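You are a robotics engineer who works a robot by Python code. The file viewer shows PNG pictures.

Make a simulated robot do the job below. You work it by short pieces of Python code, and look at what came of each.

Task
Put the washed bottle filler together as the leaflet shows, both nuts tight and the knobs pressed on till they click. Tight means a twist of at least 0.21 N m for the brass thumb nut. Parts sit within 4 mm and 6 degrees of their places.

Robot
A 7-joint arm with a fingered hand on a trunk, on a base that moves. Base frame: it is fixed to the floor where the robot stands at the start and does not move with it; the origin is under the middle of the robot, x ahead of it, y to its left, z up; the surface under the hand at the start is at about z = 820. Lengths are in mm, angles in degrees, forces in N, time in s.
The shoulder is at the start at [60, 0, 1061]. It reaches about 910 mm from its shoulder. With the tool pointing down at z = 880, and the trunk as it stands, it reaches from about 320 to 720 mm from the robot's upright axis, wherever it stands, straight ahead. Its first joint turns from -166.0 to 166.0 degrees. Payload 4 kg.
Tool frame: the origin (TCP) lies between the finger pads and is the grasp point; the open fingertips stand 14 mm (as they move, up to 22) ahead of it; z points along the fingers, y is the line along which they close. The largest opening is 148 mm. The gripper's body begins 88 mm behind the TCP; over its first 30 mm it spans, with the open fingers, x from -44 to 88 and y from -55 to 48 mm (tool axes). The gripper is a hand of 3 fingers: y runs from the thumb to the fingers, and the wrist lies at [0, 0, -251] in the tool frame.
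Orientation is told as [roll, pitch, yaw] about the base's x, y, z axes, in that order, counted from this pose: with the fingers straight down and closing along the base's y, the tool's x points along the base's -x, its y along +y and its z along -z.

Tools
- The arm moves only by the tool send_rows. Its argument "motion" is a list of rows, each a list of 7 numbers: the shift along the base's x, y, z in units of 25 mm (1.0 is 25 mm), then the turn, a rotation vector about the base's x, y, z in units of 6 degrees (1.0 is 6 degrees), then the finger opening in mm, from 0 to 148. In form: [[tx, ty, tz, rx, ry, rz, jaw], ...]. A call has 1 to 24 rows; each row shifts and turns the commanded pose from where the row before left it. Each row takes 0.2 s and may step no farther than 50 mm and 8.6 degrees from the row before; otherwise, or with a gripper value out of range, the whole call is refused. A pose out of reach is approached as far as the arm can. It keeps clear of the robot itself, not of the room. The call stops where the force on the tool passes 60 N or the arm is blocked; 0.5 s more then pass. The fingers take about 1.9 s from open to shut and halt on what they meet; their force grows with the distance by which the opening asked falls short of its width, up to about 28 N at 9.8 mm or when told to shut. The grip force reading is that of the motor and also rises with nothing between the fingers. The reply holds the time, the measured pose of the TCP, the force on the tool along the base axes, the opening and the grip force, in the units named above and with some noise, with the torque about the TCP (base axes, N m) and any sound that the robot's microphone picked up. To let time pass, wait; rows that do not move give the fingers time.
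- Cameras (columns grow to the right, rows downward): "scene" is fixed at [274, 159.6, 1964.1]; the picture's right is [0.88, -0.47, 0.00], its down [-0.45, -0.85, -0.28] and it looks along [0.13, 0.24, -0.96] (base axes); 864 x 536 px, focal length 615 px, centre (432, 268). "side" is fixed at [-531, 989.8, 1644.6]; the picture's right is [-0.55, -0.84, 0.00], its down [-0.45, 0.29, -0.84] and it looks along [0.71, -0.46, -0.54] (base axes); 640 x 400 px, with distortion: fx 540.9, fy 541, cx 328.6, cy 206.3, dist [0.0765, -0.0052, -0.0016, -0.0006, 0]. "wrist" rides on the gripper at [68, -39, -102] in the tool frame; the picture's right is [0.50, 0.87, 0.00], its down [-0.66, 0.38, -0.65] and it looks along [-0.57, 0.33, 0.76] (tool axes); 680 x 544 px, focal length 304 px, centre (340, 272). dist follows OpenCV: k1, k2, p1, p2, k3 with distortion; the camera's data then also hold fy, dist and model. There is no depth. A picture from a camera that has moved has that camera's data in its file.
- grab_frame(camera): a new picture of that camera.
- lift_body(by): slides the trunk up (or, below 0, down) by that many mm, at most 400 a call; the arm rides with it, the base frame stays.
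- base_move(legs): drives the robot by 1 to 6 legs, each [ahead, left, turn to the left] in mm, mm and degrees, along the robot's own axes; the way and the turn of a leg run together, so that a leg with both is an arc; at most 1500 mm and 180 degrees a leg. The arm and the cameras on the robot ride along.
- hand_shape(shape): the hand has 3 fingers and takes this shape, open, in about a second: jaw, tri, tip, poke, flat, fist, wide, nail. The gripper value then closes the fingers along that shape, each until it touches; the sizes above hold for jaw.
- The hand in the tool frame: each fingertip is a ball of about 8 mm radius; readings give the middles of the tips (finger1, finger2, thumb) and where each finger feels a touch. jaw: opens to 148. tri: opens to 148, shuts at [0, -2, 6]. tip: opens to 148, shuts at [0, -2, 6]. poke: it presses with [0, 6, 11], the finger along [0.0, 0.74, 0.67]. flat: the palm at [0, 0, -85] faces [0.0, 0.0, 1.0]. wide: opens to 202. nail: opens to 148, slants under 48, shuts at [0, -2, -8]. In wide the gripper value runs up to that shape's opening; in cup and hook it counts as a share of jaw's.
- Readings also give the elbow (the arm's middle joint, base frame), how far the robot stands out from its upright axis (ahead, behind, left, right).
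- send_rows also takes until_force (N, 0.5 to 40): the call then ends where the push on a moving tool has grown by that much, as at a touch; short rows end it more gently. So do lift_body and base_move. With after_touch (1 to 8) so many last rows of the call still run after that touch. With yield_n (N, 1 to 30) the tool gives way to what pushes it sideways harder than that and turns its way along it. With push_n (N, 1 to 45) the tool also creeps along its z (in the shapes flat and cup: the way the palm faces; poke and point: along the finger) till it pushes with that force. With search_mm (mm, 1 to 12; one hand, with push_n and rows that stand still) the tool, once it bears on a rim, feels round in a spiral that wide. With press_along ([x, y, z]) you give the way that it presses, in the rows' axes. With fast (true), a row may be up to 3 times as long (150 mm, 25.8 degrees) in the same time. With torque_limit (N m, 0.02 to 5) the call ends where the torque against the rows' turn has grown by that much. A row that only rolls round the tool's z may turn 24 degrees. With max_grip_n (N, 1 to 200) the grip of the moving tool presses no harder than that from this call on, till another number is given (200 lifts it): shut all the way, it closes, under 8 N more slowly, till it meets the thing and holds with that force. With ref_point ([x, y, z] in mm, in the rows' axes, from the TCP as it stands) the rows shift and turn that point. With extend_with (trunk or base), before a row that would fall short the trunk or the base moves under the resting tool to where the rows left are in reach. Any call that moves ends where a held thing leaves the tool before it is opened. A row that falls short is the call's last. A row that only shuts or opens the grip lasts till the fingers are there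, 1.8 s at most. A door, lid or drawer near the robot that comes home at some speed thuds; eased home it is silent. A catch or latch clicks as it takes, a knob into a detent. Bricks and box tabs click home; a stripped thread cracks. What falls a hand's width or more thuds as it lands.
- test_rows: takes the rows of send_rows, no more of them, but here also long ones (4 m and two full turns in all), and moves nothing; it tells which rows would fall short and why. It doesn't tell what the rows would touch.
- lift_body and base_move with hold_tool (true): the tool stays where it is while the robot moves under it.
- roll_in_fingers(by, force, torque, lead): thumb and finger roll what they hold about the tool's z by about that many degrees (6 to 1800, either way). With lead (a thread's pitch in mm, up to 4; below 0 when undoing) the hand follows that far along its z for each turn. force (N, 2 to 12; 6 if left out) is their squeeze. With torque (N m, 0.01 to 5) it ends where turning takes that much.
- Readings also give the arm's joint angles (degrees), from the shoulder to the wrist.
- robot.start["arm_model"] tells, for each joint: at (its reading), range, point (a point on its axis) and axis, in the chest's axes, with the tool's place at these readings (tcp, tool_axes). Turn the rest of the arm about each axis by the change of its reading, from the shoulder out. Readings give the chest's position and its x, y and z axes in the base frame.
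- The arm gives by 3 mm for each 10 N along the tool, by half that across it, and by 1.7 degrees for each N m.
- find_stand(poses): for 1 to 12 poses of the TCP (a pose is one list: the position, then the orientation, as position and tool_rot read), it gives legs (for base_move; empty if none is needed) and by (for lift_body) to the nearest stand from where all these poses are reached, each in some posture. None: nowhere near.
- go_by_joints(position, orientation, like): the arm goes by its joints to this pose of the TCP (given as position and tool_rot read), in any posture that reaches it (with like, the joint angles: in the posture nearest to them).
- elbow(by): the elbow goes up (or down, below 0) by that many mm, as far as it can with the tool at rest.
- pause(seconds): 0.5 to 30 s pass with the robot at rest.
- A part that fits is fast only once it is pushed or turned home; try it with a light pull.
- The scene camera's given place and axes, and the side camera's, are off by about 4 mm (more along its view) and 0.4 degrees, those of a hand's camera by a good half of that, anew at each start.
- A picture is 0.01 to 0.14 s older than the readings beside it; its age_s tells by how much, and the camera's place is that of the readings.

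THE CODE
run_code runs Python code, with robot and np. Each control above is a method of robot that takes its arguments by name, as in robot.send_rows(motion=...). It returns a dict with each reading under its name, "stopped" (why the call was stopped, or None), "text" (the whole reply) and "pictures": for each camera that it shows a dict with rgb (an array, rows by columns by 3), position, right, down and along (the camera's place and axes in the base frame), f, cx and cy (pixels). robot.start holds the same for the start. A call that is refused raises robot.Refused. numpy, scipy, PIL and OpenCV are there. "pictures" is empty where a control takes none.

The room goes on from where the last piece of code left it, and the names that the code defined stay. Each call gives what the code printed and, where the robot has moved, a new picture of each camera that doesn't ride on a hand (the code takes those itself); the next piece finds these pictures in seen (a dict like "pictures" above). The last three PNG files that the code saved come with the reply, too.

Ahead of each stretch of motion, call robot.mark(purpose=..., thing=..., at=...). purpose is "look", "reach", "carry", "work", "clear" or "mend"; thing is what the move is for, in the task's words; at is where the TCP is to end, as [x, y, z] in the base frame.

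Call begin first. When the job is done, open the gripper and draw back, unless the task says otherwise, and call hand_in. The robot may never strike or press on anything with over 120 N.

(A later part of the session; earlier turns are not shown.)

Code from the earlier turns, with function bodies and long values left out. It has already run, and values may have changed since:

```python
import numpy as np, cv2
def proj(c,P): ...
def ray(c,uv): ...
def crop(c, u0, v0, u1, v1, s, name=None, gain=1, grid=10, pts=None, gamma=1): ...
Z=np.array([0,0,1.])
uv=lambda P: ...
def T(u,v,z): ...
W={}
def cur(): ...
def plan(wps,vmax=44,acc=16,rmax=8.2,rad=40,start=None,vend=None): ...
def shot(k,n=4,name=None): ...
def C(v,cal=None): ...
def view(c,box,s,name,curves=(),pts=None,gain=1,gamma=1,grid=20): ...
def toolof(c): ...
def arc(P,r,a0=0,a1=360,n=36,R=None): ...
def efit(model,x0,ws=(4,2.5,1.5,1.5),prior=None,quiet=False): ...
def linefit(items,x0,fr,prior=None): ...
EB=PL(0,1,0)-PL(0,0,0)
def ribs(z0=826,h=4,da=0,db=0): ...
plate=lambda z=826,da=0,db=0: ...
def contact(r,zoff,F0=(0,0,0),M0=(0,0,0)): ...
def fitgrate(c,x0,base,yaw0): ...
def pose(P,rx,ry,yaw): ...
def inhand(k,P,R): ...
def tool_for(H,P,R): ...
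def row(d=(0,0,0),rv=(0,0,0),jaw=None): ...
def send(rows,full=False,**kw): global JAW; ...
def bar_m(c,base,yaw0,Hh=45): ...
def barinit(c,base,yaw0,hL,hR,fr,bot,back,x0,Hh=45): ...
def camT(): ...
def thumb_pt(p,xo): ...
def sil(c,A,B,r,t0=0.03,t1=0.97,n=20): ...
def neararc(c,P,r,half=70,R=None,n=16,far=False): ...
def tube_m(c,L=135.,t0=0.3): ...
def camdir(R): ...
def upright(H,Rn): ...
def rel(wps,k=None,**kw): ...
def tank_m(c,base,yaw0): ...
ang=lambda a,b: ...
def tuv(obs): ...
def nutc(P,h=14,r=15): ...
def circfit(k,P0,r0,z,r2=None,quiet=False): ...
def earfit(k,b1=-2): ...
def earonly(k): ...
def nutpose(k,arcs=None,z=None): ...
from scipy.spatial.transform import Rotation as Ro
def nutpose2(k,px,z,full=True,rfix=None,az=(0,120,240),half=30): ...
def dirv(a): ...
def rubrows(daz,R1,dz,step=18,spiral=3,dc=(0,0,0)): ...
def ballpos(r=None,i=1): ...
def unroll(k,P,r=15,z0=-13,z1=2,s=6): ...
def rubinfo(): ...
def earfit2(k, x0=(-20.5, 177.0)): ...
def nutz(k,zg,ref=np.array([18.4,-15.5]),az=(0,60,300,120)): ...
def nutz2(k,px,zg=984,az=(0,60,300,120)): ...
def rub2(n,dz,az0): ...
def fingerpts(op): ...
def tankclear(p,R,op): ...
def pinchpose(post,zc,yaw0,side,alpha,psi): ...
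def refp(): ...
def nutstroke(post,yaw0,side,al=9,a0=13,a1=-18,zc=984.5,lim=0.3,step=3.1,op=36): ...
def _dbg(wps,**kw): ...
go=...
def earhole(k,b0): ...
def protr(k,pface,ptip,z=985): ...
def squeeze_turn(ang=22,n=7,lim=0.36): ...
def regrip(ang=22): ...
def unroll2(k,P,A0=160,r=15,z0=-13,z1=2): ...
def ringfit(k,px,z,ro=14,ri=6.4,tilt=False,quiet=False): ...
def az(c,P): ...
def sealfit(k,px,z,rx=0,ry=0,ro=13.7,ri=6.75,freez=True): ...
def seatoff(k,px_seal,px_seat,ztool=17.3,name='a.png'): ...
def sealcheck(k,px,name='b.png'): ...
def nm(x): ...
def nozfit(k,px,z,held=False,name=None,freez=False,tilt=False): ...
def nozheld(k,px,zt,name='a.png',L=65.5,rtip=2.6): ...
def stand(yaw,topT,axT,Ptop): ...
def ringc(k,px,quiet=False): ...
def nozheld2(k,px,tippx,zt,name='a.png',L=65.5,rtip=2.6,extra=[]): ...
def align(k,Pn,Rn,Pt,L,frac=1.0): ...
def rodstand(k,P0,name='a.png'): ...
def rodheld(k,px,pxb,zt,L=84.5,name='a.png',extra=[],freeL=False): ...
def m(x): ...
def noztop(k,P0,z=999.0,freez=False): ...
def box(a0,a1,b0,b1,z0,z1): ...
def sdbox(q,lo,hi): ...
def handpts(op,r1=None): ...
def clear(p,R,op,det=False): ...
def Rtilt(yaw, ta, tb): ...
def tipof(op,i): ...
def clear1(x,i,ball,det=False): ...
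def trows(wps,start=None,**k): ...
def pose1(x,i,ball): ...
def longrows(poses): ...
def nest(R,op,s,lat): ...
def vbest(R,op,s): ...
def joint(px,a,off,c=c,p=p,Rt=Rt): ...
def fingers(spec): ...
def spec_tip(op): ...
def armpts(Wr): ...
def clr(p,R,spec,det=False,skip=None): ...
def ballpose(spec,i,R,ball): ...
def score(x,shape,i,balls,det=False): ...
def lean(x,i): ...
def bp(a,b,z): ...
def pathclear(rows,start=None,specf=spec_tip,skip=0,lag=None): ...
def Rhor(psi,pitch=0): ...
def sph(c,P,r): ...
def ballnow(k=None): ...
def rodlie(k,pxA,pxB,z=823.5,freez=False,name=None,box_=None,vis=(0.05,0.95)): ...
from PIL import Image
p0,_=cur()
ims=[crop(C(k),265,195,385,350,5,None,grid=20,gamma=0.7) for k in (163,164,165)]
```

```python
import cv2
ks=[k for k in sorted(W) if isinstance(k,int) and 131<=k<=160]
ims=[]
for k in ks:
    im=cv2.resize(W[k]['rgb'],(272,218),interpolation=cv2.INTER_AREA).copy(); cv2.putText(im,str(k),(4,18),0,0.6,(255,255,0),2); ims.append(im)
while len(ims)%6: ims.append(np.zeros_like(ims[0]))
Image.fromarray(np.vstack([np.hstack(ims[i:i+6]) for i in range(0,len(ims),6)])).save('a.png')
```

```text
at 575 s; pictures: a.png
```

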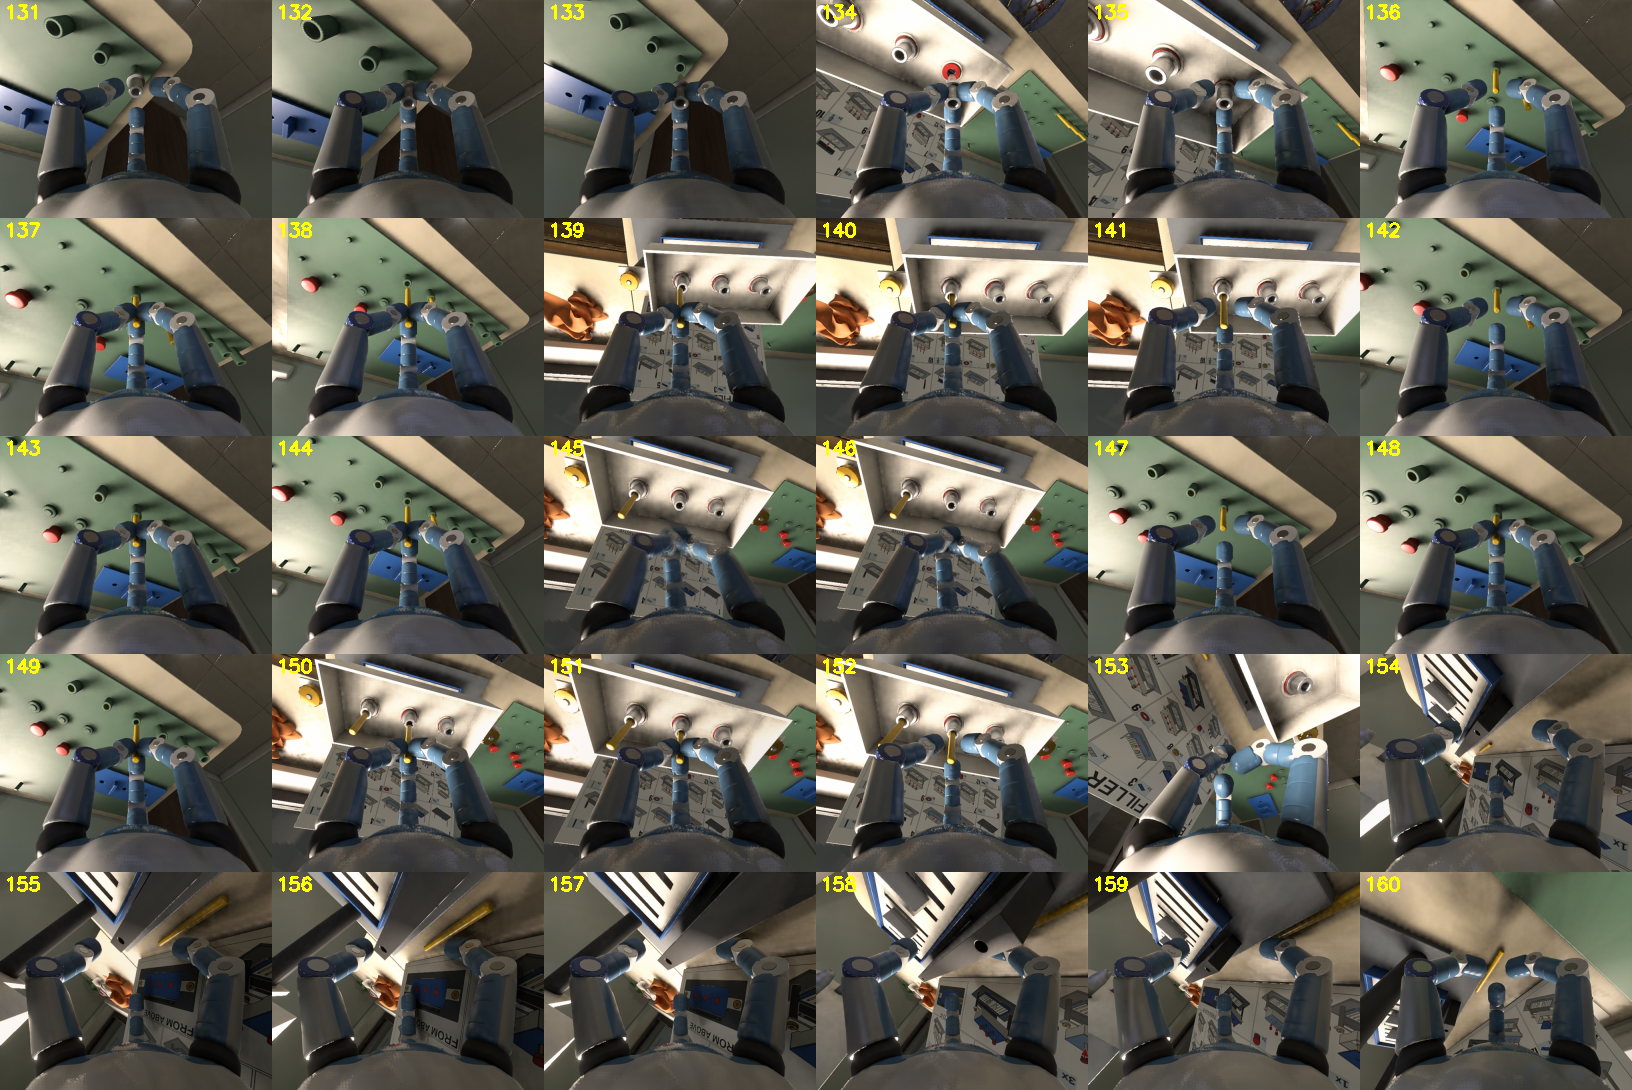

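```python
a=crop(C(155),390,45,620,210,5,None,grid=0,gamma=0.5)
b=crop(C(156),370,50,600,215,5,None,grid=0,gamma=0.5)
Image.fromarray(np.vstack([a,b])).save('a.png')
ims=[crop(C(k),320,155,362,285,8,None,grid=0,gamma=0.6) for k in (141,144,149,152)]
Image.fromarray(np.hstack(ims)).save('b.png')
```

```text
at 575 s; pictures: a.png, b.png
```

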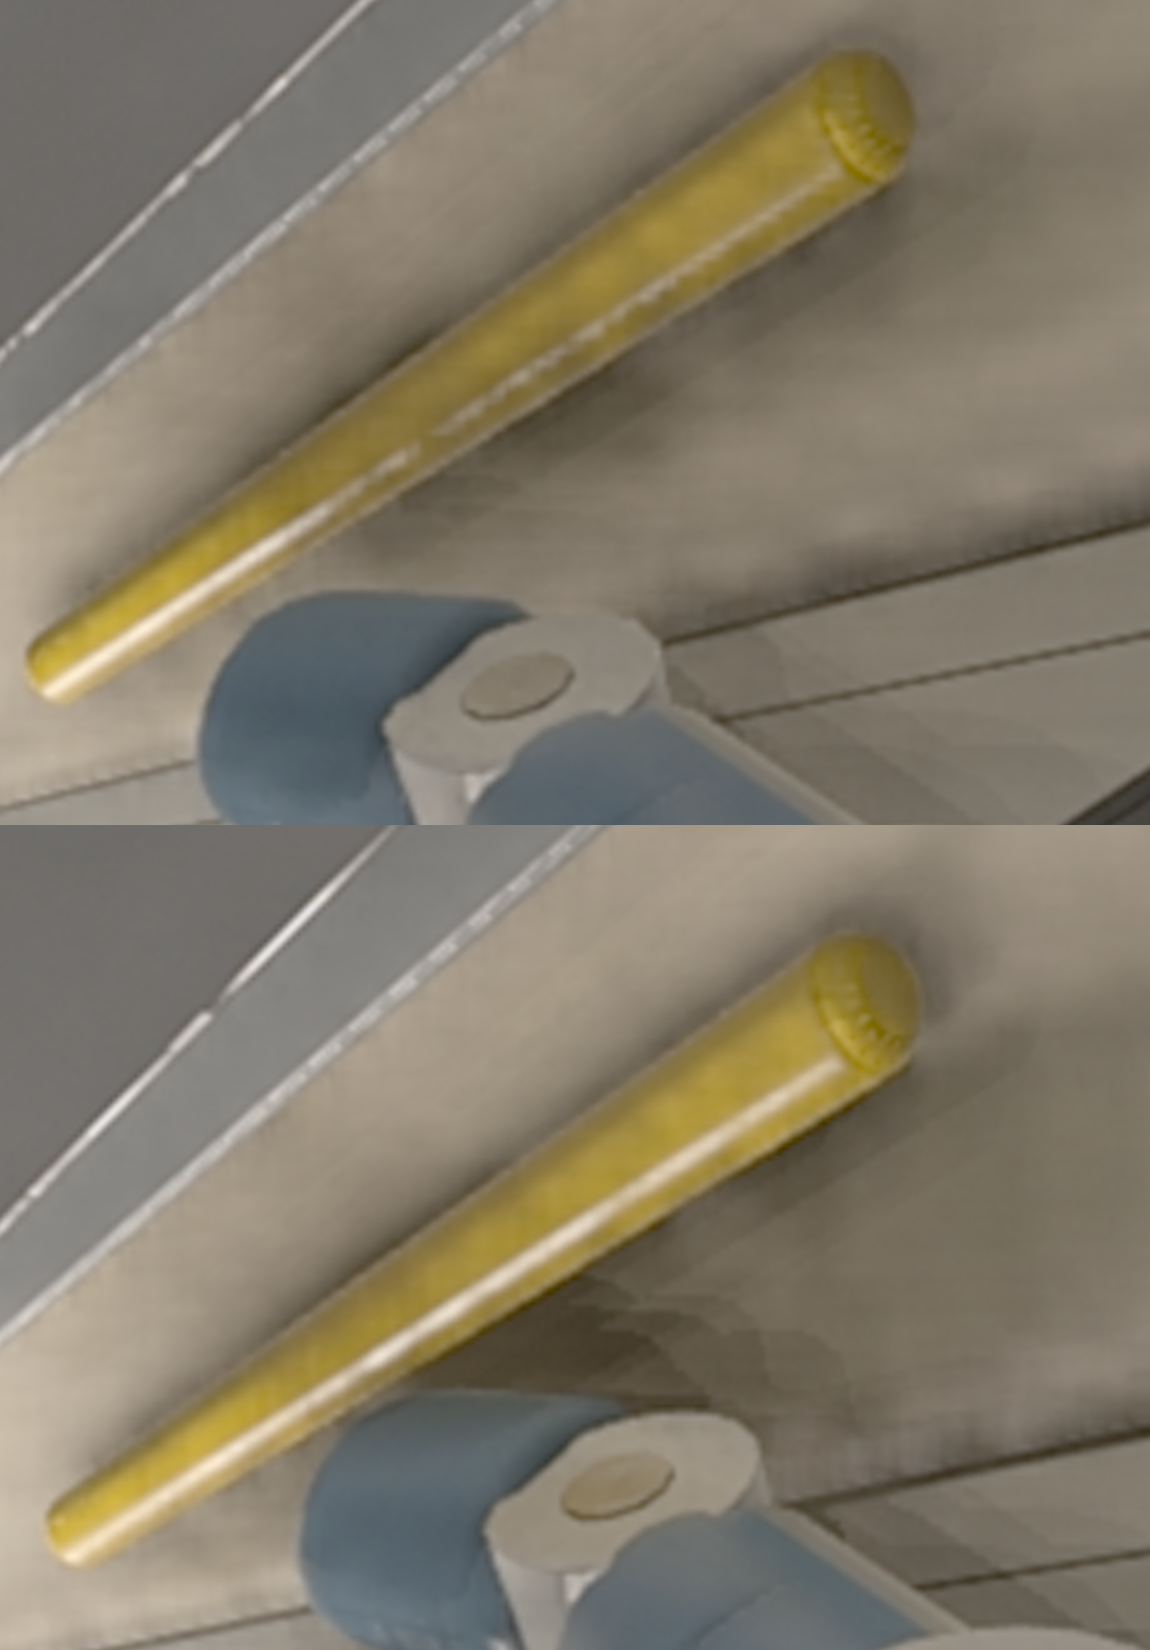

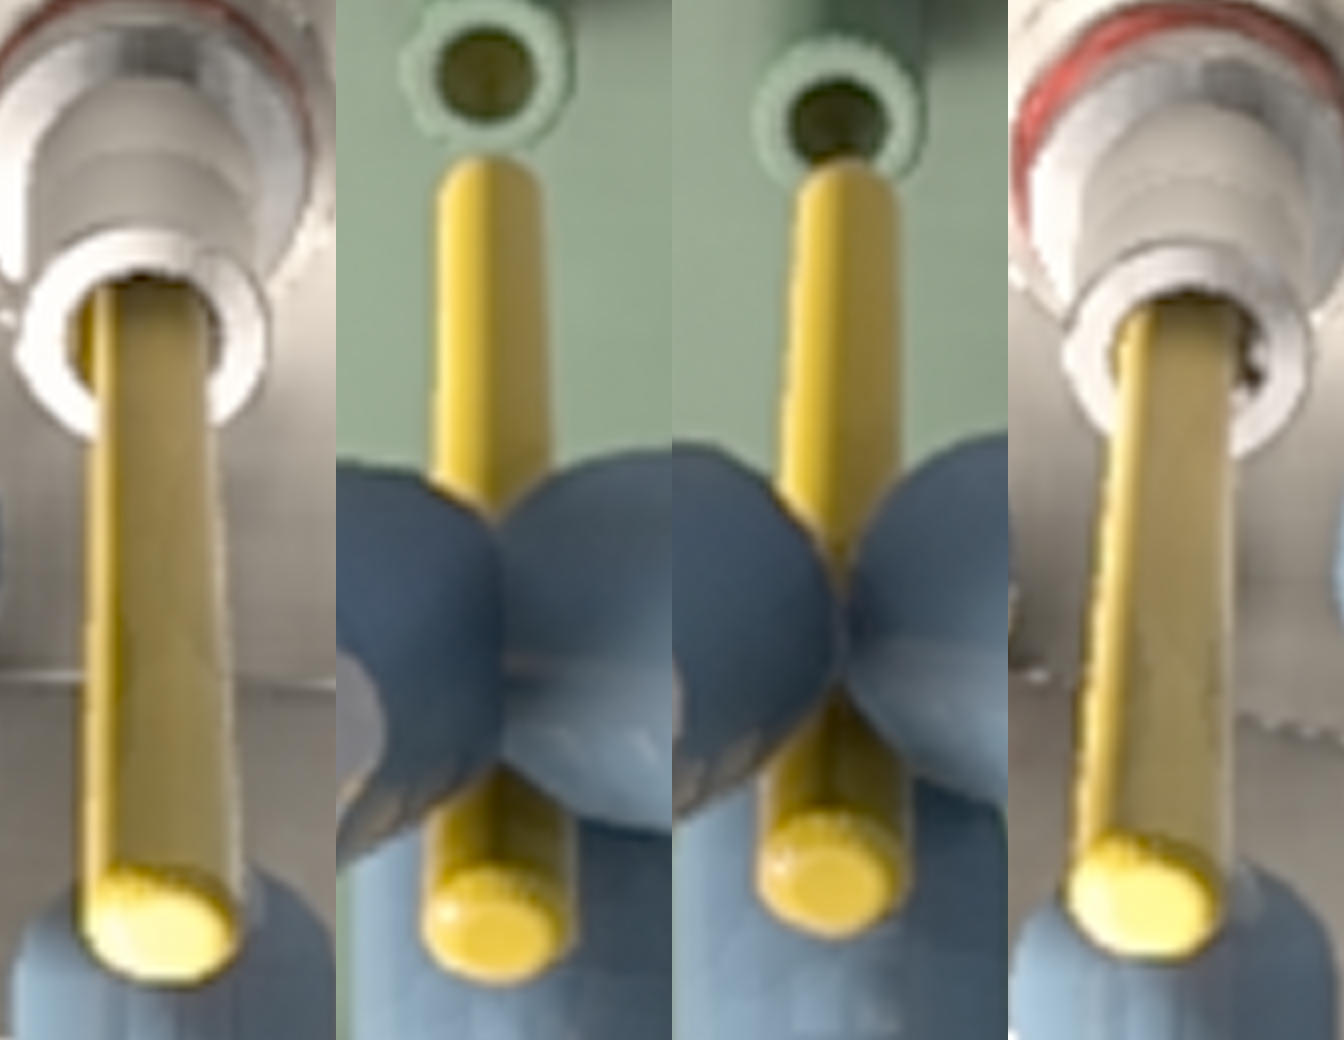

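```python
p0,Rt=cur()
P1=p0+EB*38+Z*8
robot.mark(purpose='mend',thing='fallen rod',at=[float(x) for x in P1])
r=go([(P1,None,None)],vmax=12,acc=4,full=True)
shot(166,name='w.png')
ims=[crop(C(k),265,195,385,350,6,None,grid=20,gamma=0.7) for k in (165,166)]
Image.fromarray(np.hstack(ims)).save('a.png')
```

```text
t: 576.9
position: [475.8, 281.6, 847.0]
tool_rot: [0.0, 0.1, -62.5]
ft_force: [0.1, 0.6, -0.2]
torque: [-0.02, 0.02, -0.03]
grip_width: 5.4
grasp_force: 5.0
shape: nail
fingertips: [[7.4, 3.9, -8.5], [-6.3, 4.6, -8.5], [0.4, -13.7, -9.0]]
touch: [[2.2, 2.3, -2.7], [-2.6, 3.1, -3.7], [0.2, -9.3, -4.3]]
joint angles: [1.8, 42.3, -8.9, 111.6, 13.2, 27.0, -25.9]
elbow: [294.5, 266.2, 1369.2]
joints allow a turn about the tool's z of: [240.0, -210.0]
trunk travel left (down, up): [-581.0, 9.0]
robot x, y, heading: [1.7, 164.7, 21.7]
stands out: [538.0, 334.0, 341.0, 327.0]
chest position: [-1.1, 164.0, 1145.2]
chest axes: [[0.9281, 0.3723, -0.0001], [-0.3723, 0.9281, -0.0001], [0.0001, 0.0002, 1.0]]
at 577 s; pictures: scene, side, w.png, a.png
```

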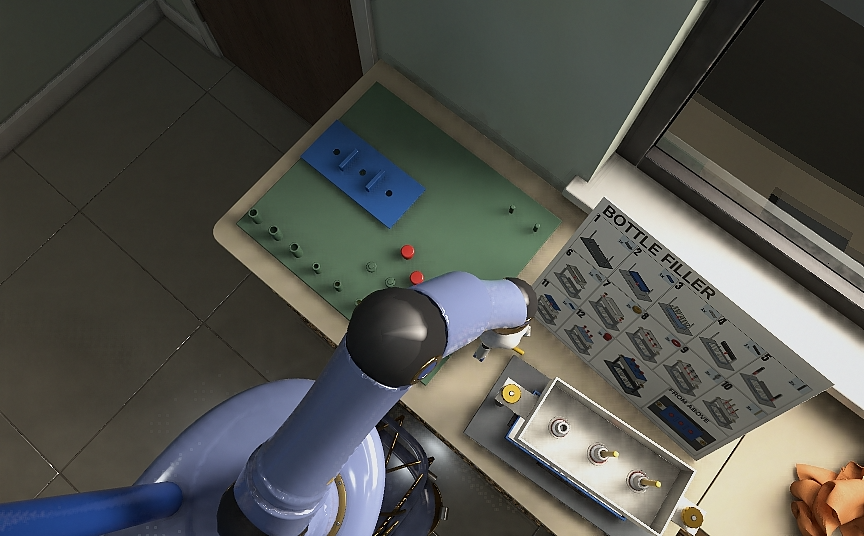

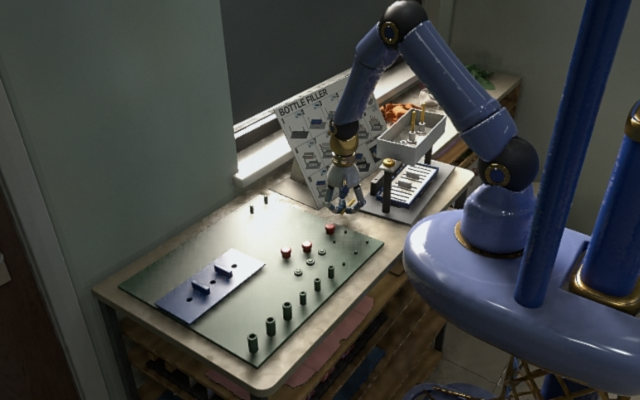

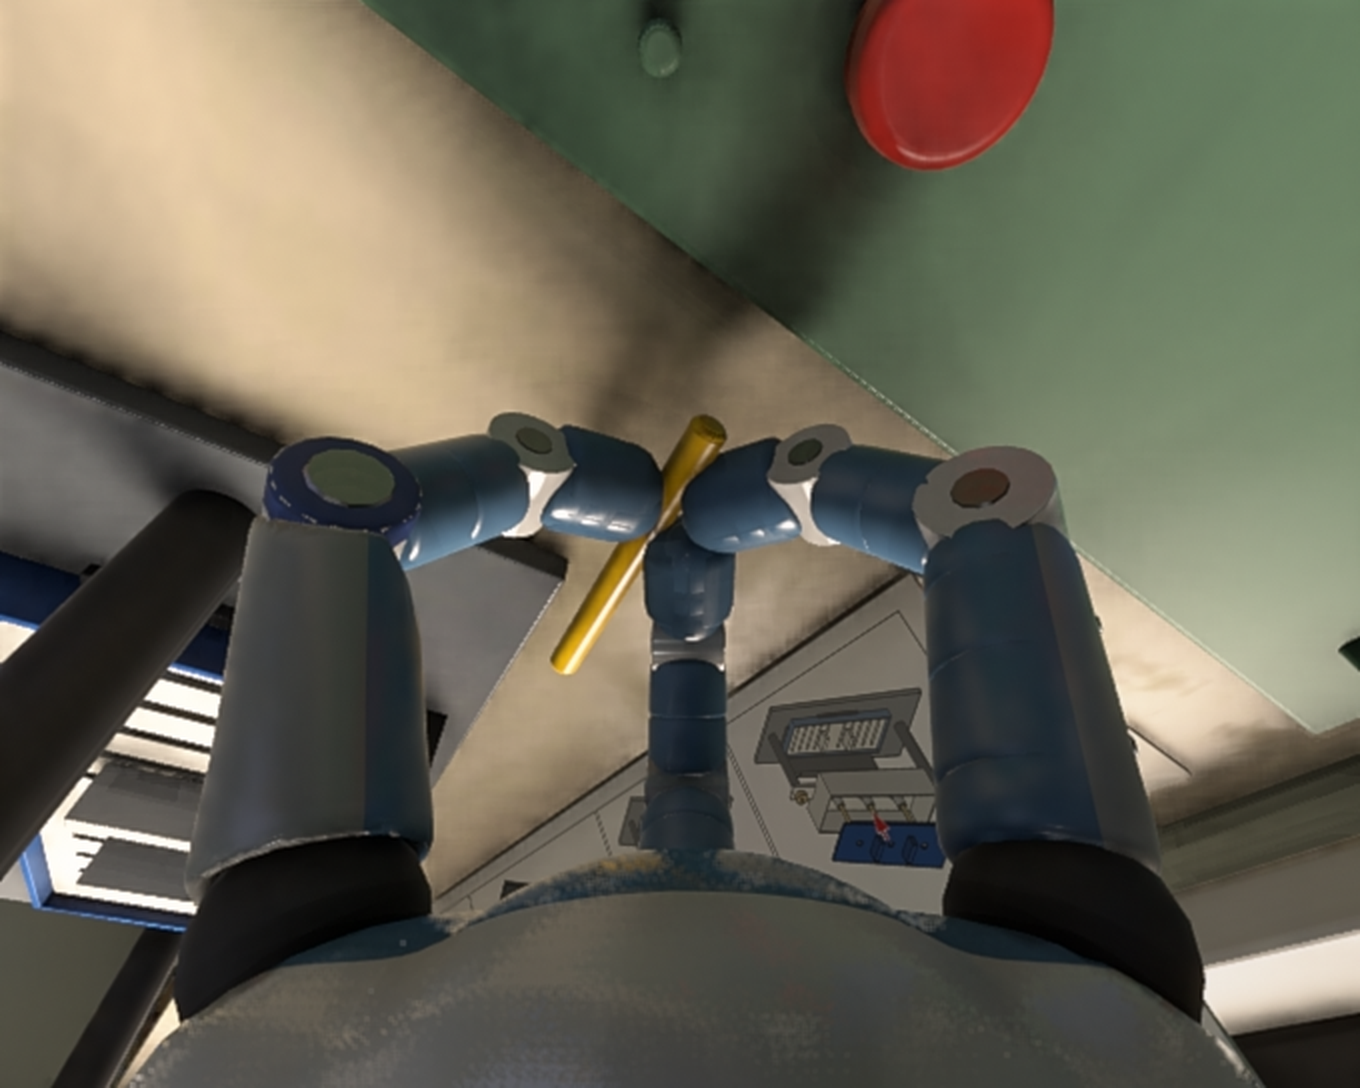

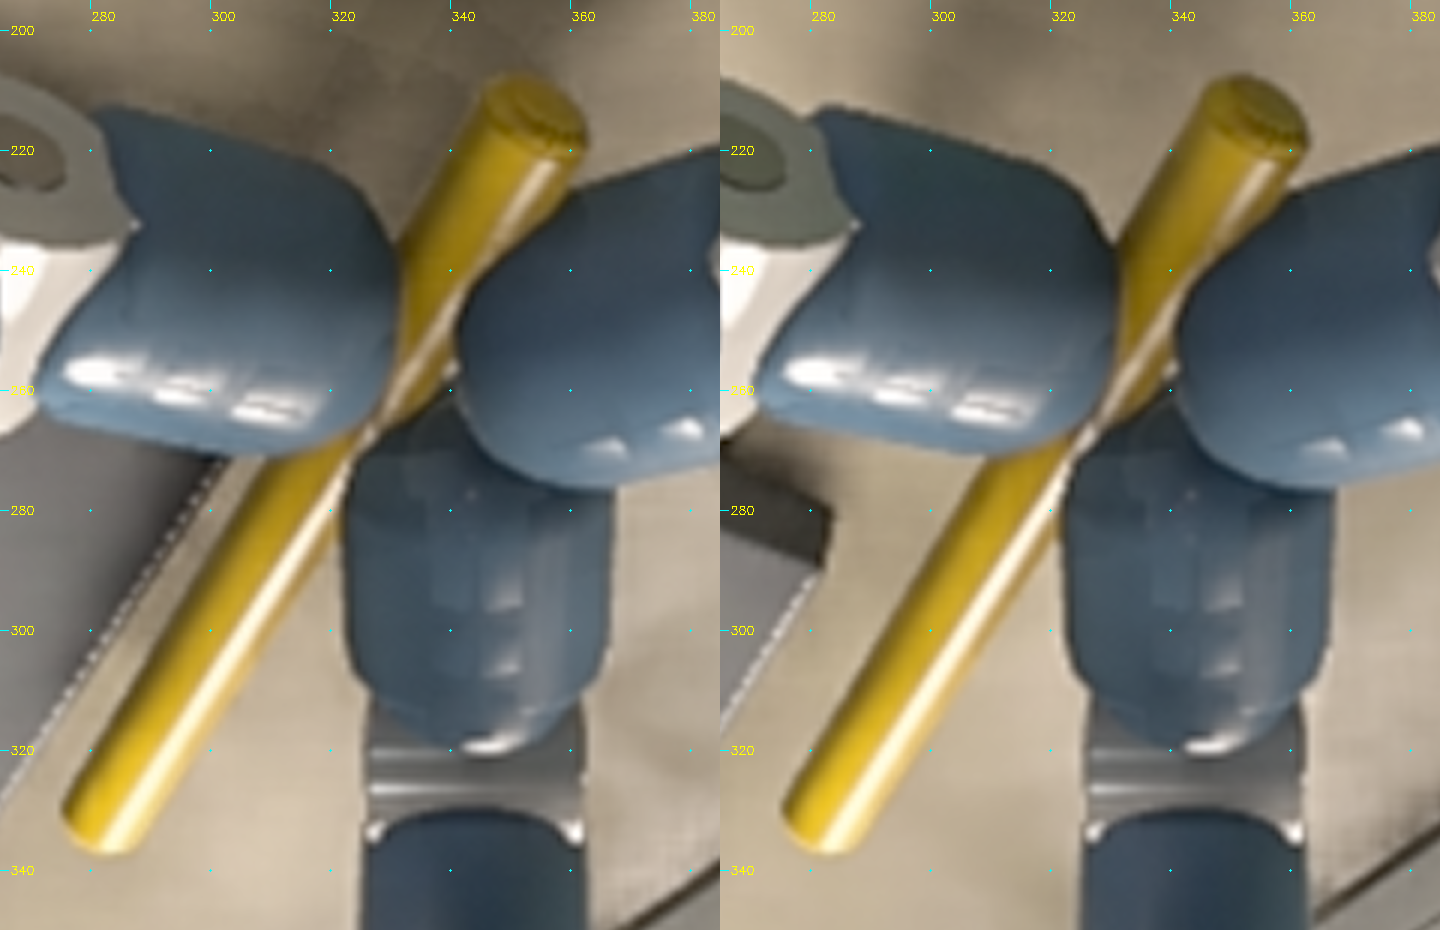

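```python
def tcam(k):
    """camera k expressed in the tool frame"""
    c=dict(C(k)); p,Rt=toolof(W[k])
    c['position']=Rt.T@(c['position']-p)
    for q in ('right','down','along'): c[q]=Rt.T@c[q]
    return c
def rodtool(k,A0,B0,L=85.5,r=4.0,name=None,segs=((0.03,0.10),(0.48,0.95)),prior=(3,3,3,9,9)):
    c=tcam(k); e0=(A0-B0)/np.linalg.norm(A0-B0)
    def ends(x):
        e=Ro.from_rotvec(np.radians([0,x[3],x[4]])).apply(e0); return x[:3],x[:3]-L*e,e
    def m(x):
        A,B,e=ends(x); y=np.cross([0,0,1],e); y/=np.linalg.norm(y); R=np.array([y,np.cross(e,y),e]).T
        out=[]
        for s in segs: out+=sil(c,A,B,r,*s,int(6+30*(s[1]-s[0])))
        out.append(neararc(c,A-e*1.4,r,70,R,12,far=True)); out.append(neararc(c,B+e*1.4,r,70,R,12))
        return out
    x=efit(m,[*A0,0,0],ws=(1.5,1.2,1,1),prior=list(prior)); A,B,e=ends(x)
    if name: view(c,(265,195,385,350),8,name,[q[1][0] for q in m(x)],gamma=0.7)
    print(k,'A',A,'B',B,'e',e); return A,B
c=tcam(166)
def onzt(c,px,z): d=ray(c,px); return c['position']+d*(z-c['position'][2])/d[2]
for zA in (0,1,2,3,4):
    A=onzt(c,(354,214.3),zA); d=ray(c,(281.3,332.3)); w=A-c['position']; t=w@d+np.sqrt(84**2-(w@w-(w@d)**2)); print(zA,A,c['position']+t*d)
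for k in (165,166): rodtool(k,np.array([19.8,-4.5,1.5]),np.array([-65.5,-2,5.]),name='a.png')
c=tcam(163); A=onzt(c,(356.7,219.3),1.7); B=onzt(c,(277,337.5),1.7); rodtool(163,A,B,name='b.png');
```

```text
0 [ 1.99696591e+01 -6.35795820e+00  1.42108547e-14] [-63.86012198  -1.69504091   2.61247267]
1 [19.49503871 -6.02689546  1.        ] [-64.3614163   -1.5488839    3.01056333]
2 [19.02041837 -5.69583271  2.        ] [-64.85810542  -1.40406959   3.40499688]
3 [18.54579803 -5.36476996  3.        ] [-65.35010664  -1.26062207   3.79570765]
4 [18.07117768 -5.03370722  4.        ] [-65.83733392  -1.11856644   4.18262732]
fit [19.49 -4.7   3.64 -1.93 -0.74] inl 71/80 med 0.15
165 A [19.49216858 -4.69854684  3.63988589] B [-65.9295678   -1.09628446   4.27286283] e [ 0.99908464 -0.04213172 -0.00740324]
fit [19.76 -4.82  3.79 -2.12 -0.8 ] inl 74/80 med 0.08
166 A [19.7585851  -4.82248656  3.78853076] B [-65.66058209  -1.12156677   4.13359467] e [ 0.99905459 -0.04328561 -0.00403584]
fit [18.93 -4.81 -1.07  1.9  -0.75] inl 39/80 med 0.25
163 A [18.92966851 -4.8134731  -1.07189404] B [-66.48654728  -2.31278995   1.76829307] e [ 0.99902007 -0.02924776 -0.03321856]
at 577 s; pictures: a.png, b.png
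```

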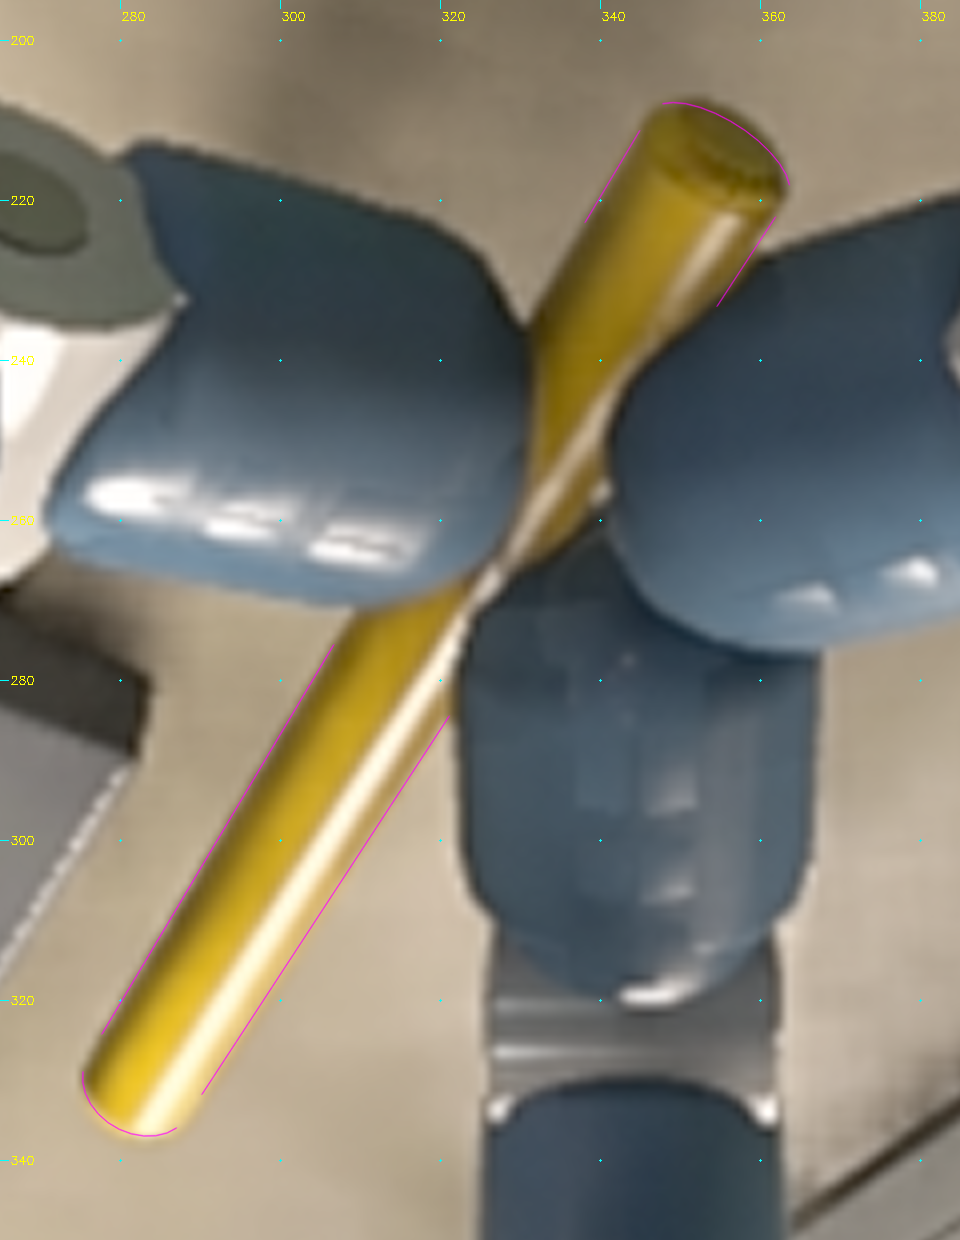

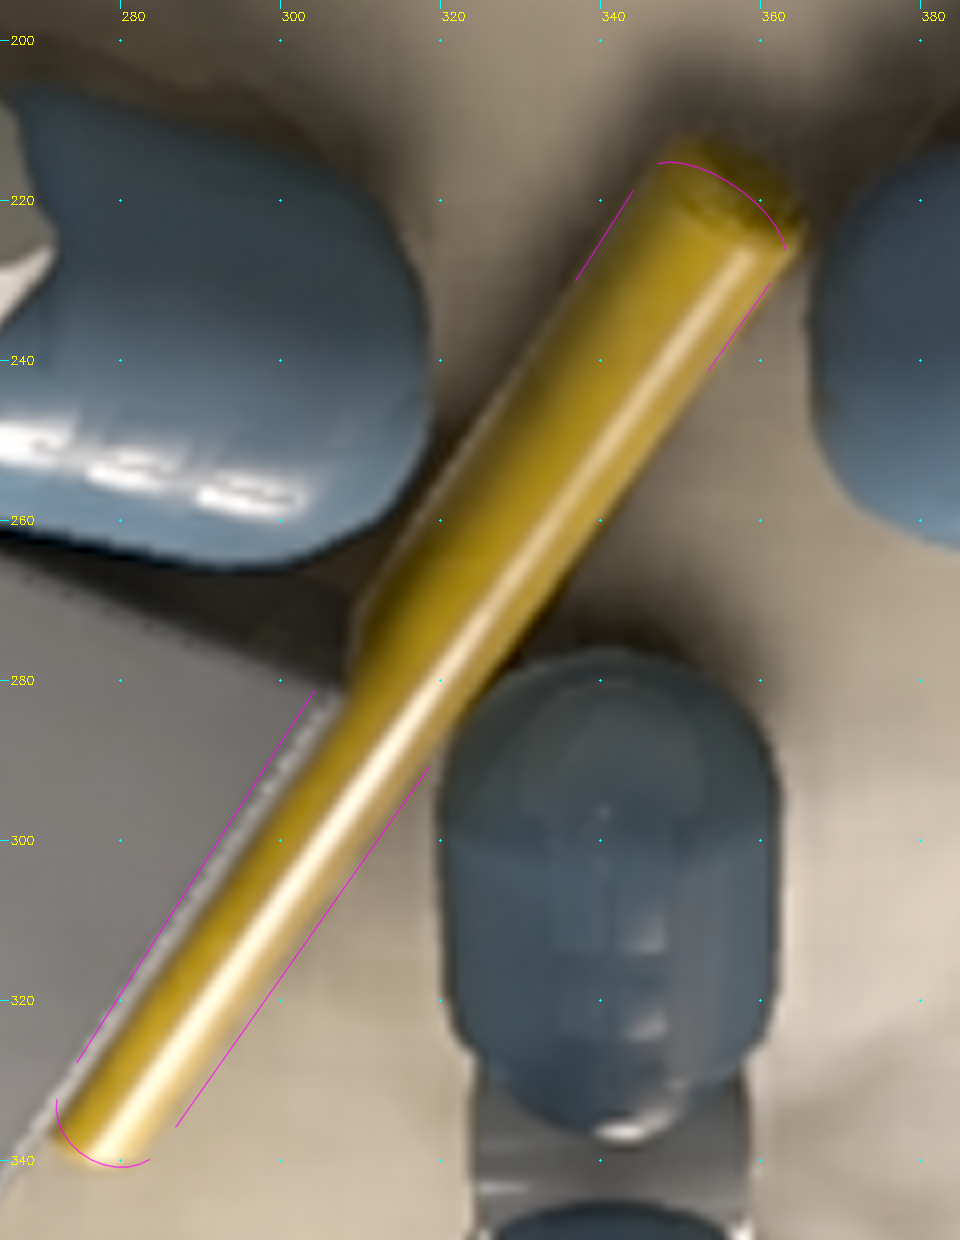

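```python
RA=np.array([19.7,-5.1,2.7]); RB=np.array([-65.6,-1.3,3.9]); eR=(RA-RB)/np.linalg.norm(RA-RB)
def upright(psi,tip):
    R=Rhor(psi); a=R@eR; rv=np.cross(a,Z); rv=rv/np.linalg.norm(rv)*np.arccos(a[2]); R=Ro.from_rotvec(rv).as_matrix()@R
    return tip-R@RB,R
def spec_nail(op): return [[(8+op/2,-8,8),(28+op/2,-14,9),(51+op/3,-42,11.5),(32,-90,12)]]*3
p0,Ra=cur()
for psi in (65,72,80):
    Pf,Rf=upright(psi,T(428.5,311,866))
    rv=Ro.from_matrix(Rf@Ra.T).as_rotvec()
    Ri=lambda f: Ro.from_rotvec(rv*f).as_matrix()@Ra
    wps=[(T(540,110,905),Ri(0.08),None),(T(505,220,950),Ri(0.6),None),(Pf+Z*20+dirv(psi+22+180)*10,Rf,None),(Pf,Rf,None)]
    rows=plan(wps,vmax=30,acc=8,rad=40)
    print(psi,len(rows),uv(Pf),robot.test_rows(motion=rows[:24])['text'][:300])
    print(pathclear(rows,specf=spec_nail))
```

```text
65 17 [431.1 306.5 931.5] every row is in reach
fingertips at the last pose, as now bent (base frame): [[288.0, 437.0, 940.0], [289.0, 436.0, 927.0], [270.0, 438.0, 934.0]]
[('table', 32.8), ('table', 44.1), ('post', 47.2), ('post', 48.7), ('post', 50.5), ('post', 51.5), ('post', 52.2), ('post', 54.3), ('post', 56.5), ('post', 47.6), ('post', 34.6), ('post', 25.1), ('post', 33.4), ('post', 56.4), ('post', 62.4), ('post', 59.4), ('post', 57.0)]
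72 16 [431.6 306.9 931.5] every row is in reach
fingertips at the last pose, as now bent (base frame): [[290.0, 438.0, 940.0], [290.0, 438.0, 927.0], [271.0, 437.0, 934.0]]
[('table', 33.1), ('table', 45.1), ('post', 47.6), ('post', 49.7), ('post', 51.8), ('post', 52.7), ('post', 53.7), ('post', 56.0), ('post', 51.6), ('post', 36.3), ('post', 17.1), ('post', 6.5), ('post', 26.4), ('post', 41.2), ('post', 38.7), ('post', 37.9)]
80 16 [432.1 307.3 931.5] every row is in reach
fingertips at the last pose, as now bent (base frame): [[291.0, 439.0, 940.0], [292.0, 439.0, 927.0], [273.0, 435.0, 934.0]]
[('table', 33.1), ('table', 44.9), ('post', 48.0), ('post', 50.5), ('post', 53.1), ('post', 54.5), ('post', 55.4), ('post', 57.2), ('post', 52.0), ('post', 34.6), ('post', 15.4), ('post', -13.2), ('post', -5.7), ('post', 11.5), ('post', 15.5), ('post', 14.7)]
at 577 s; pictures: scene, side
```

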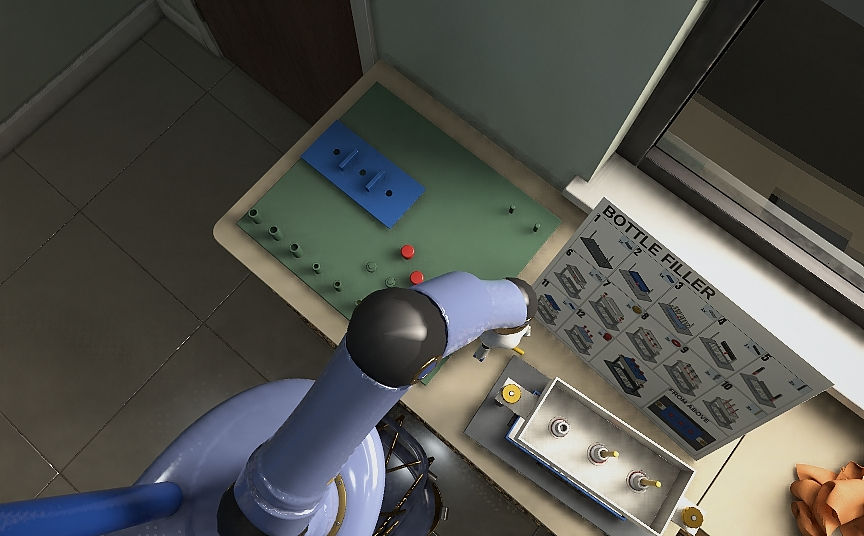

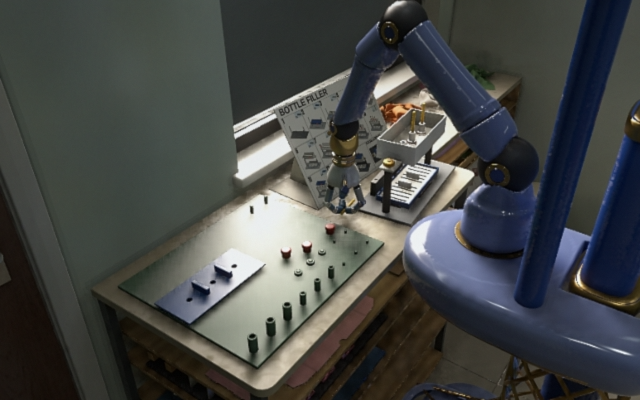

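```python
psi=64
Pf,Rf=upright(psi,T(428.5,311,866))
rv=Ro.from_matrix(Rf@Ra.T).as_rotvec()
Ri=lambda f: Ro.from_rotvec(rv*f).as_matrix()@Ra
wps=[(T(538,125,905),Ri(0.04),None),(T(490,265,950),Ri(0.52),None),(Pf+Z*16,Rf,None),(Pf,Rf,None)]
rows=plan(wps,vmax=30,acc=7,rad=40)
pc=pathclear(rows,specf=spec_nail); print(len(rows),pc)
if min(x[1] for x in pc)>30:
    robot.mark(purpose='mend',thing='fallen rod, to stand it in its holder',at=[float(x) for x in Pf])
    r=go(wps,vmax=30,acc=7,rad=40,full=True)
    shot(167,name='w.png')
```

```text
18 [('table', 31.9), ('table', 41.1), ('post', 53.9), ('post', 61.1), ('post', 70.1), ('post', 78.5), ('post', 86.3), ('post', 95.3), ('post', 104.9), ('post', 94.6), ('post', 76.6), ('post', 58.2), ('post', 48.8), ('post', 54.1), ('post', 65.0), ('post', 65.5), ('post', 62.0), ('post', 59.3)]
t: 580.8
position: [282.3, 444.5, 933.4]
tool_rot: [-73.0, 87.4, -166.9]
ft_force: [0.6, 0.2, -0.3]
torque: [-0.03, 0.0, 0.04]
grip_width: 5.3
grasp_force: 5.0
shape: nail
fingertips: [[7.4, 3.9, -8.5], [-6.3, 4.6, -8.5], [1.0, -12.5, -8.4]]
touch: [[3.6, 1.9, -2.9], -, [0.4, -8.4, -4.4]]
joint angles: [55.0, 75.3, 26.6, 139.7, 83.9, 56.5, -114.1]
elbow: [344.3, 17.3, 1197.9]
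joints allow a turn about the tool's z of: [280.0, -140.0]
trunk travel left (down, up): [-581.0, 9.0]
robot x, y, heading: [1.7, 164.7, 21.7]
stands out: [391.0, 334.0, 341.0, 346.0]
chest position: [1.3, 164.1, 1144.0]
chest axes: [[0.9281, 0.3723, -0.0001], [-0.3723, 0.9281, 0.0], [0.0001, 0.0, 1.0]]
at 581 s; pictures: scene, side, w.png
```

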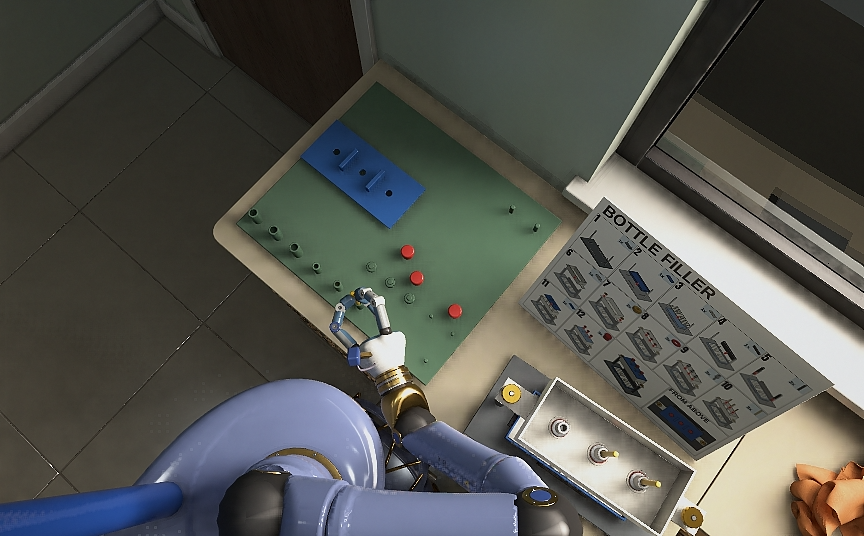

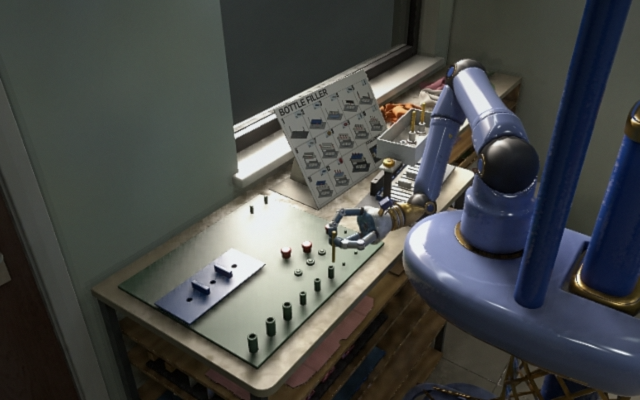

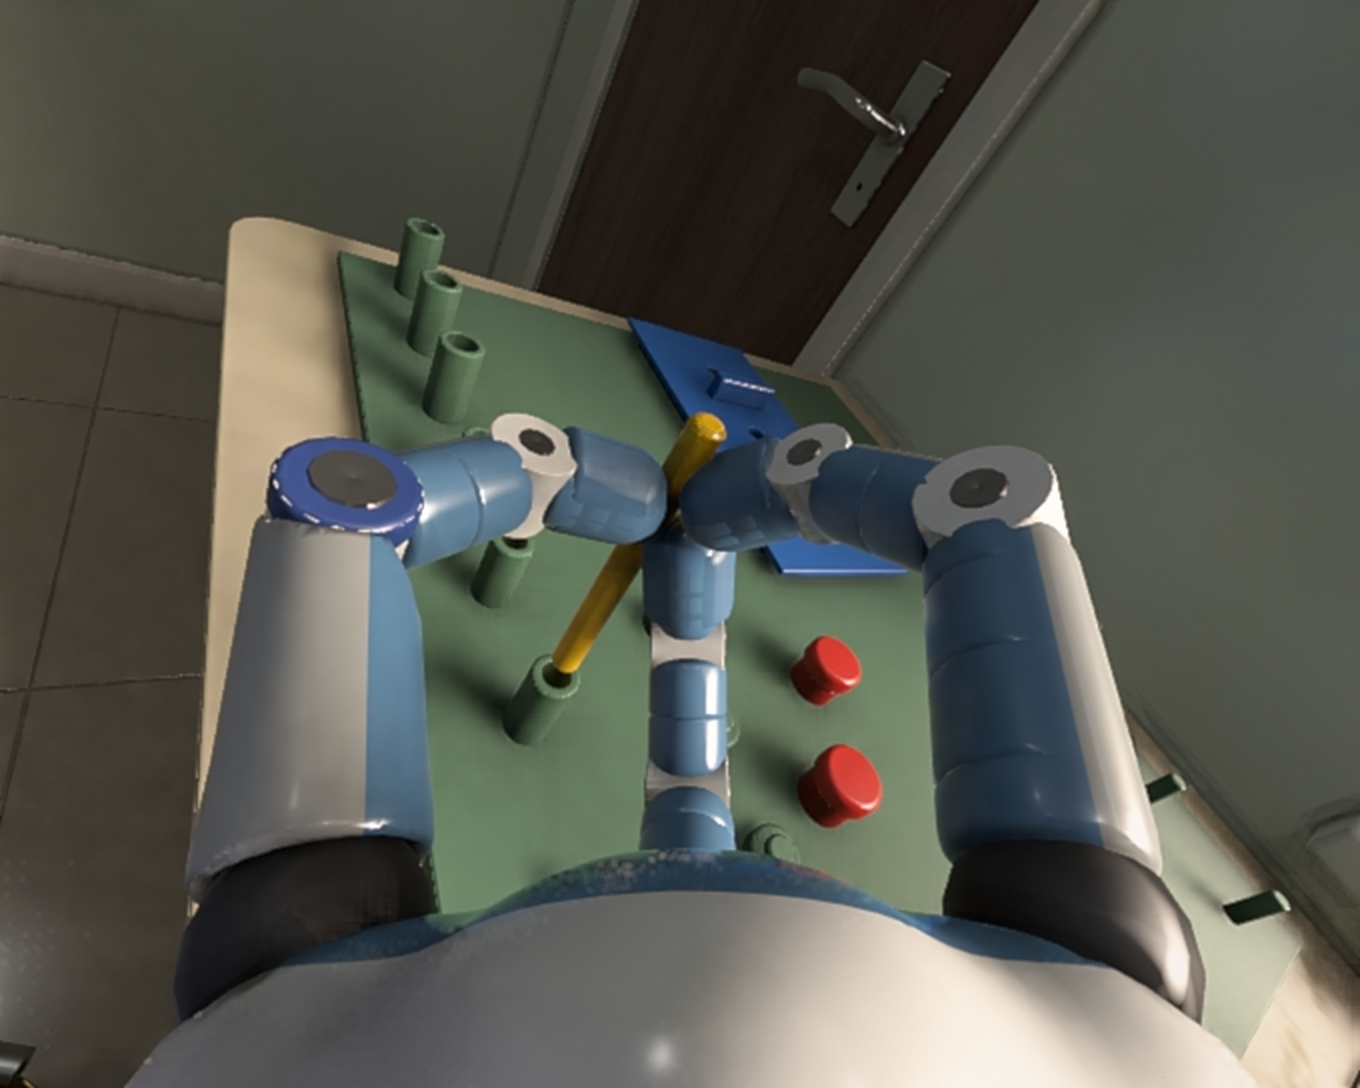

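```python
c=C(167); p,Rt=toolof(W[167]); print(p)
H0=T(428.5,311,853); a0=az(c,H0)
def m(x):
    P=np.array(x[:3]); B=np.array([x[0],x[1],824.5])
    return [(c,arc(P,7.5,a0-130,a0+130,24)),(c,arc(P,x[3],a0-110,a0+110,20)),(c,arc(B,7.5,a0-70,a0+70,14))]+sil(c,B,P,7.5,0.1,0.9,10)
x=efit(m,[*H0,4.7],ws=(4,3,2,1.5,1),prior=[20,20,2,.5]); H=x[:3]; print(uv(H))
A2,B2=rodtool(167,RA,RB,prior=(1.5,1.5,1.0,2,2))
Ab,Bb=p+Rt@A2,p+Rt@B2; print('rod',uv(Ab),uv(Bb))
view(c,(240,280,330,380),10,'a.png',[q[1][0] for q in m(x)]+[arc(Bb+Z*1.4,4)[0]],gamma=0.7)
cs=C(seen['side']); print(proj(cs,[H,Bb,Ab]))
view(cs,(315,222,355,288),16,'b.png',[arc(H,7.5)[0],arc(Bb,4)[0],arc(Ab,4)[0],arc(np.array([H[0],H[1],824.5]),7.5)[0]],gamma=0.7,grid=10);
```

```text
[281.85568313 445.45439703 934.78364086]
fit [279.55 452.29 849.75   5.43] inl 33/78 med 0.11
[428.6 314.6 849.7]
fit [18.74 -4.15  8.08 -2.69  0.16] inl 69/80 med 0.20
167 A [18.73542468 -4.14520406  8.07888026] B [-66.64400175  -0.57757664   5.27253447] e [ 0.99858978 -0.04172664  0.03282276]
rod [428.8 316.4 953.6] [427.  312.9 868.2]
[[329.6775602  268.85930846]
 [330.69218841 262.446587  ]
 [329.11194027 232.57800579]]
at 581 s; pictures: a.png, b.png
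```

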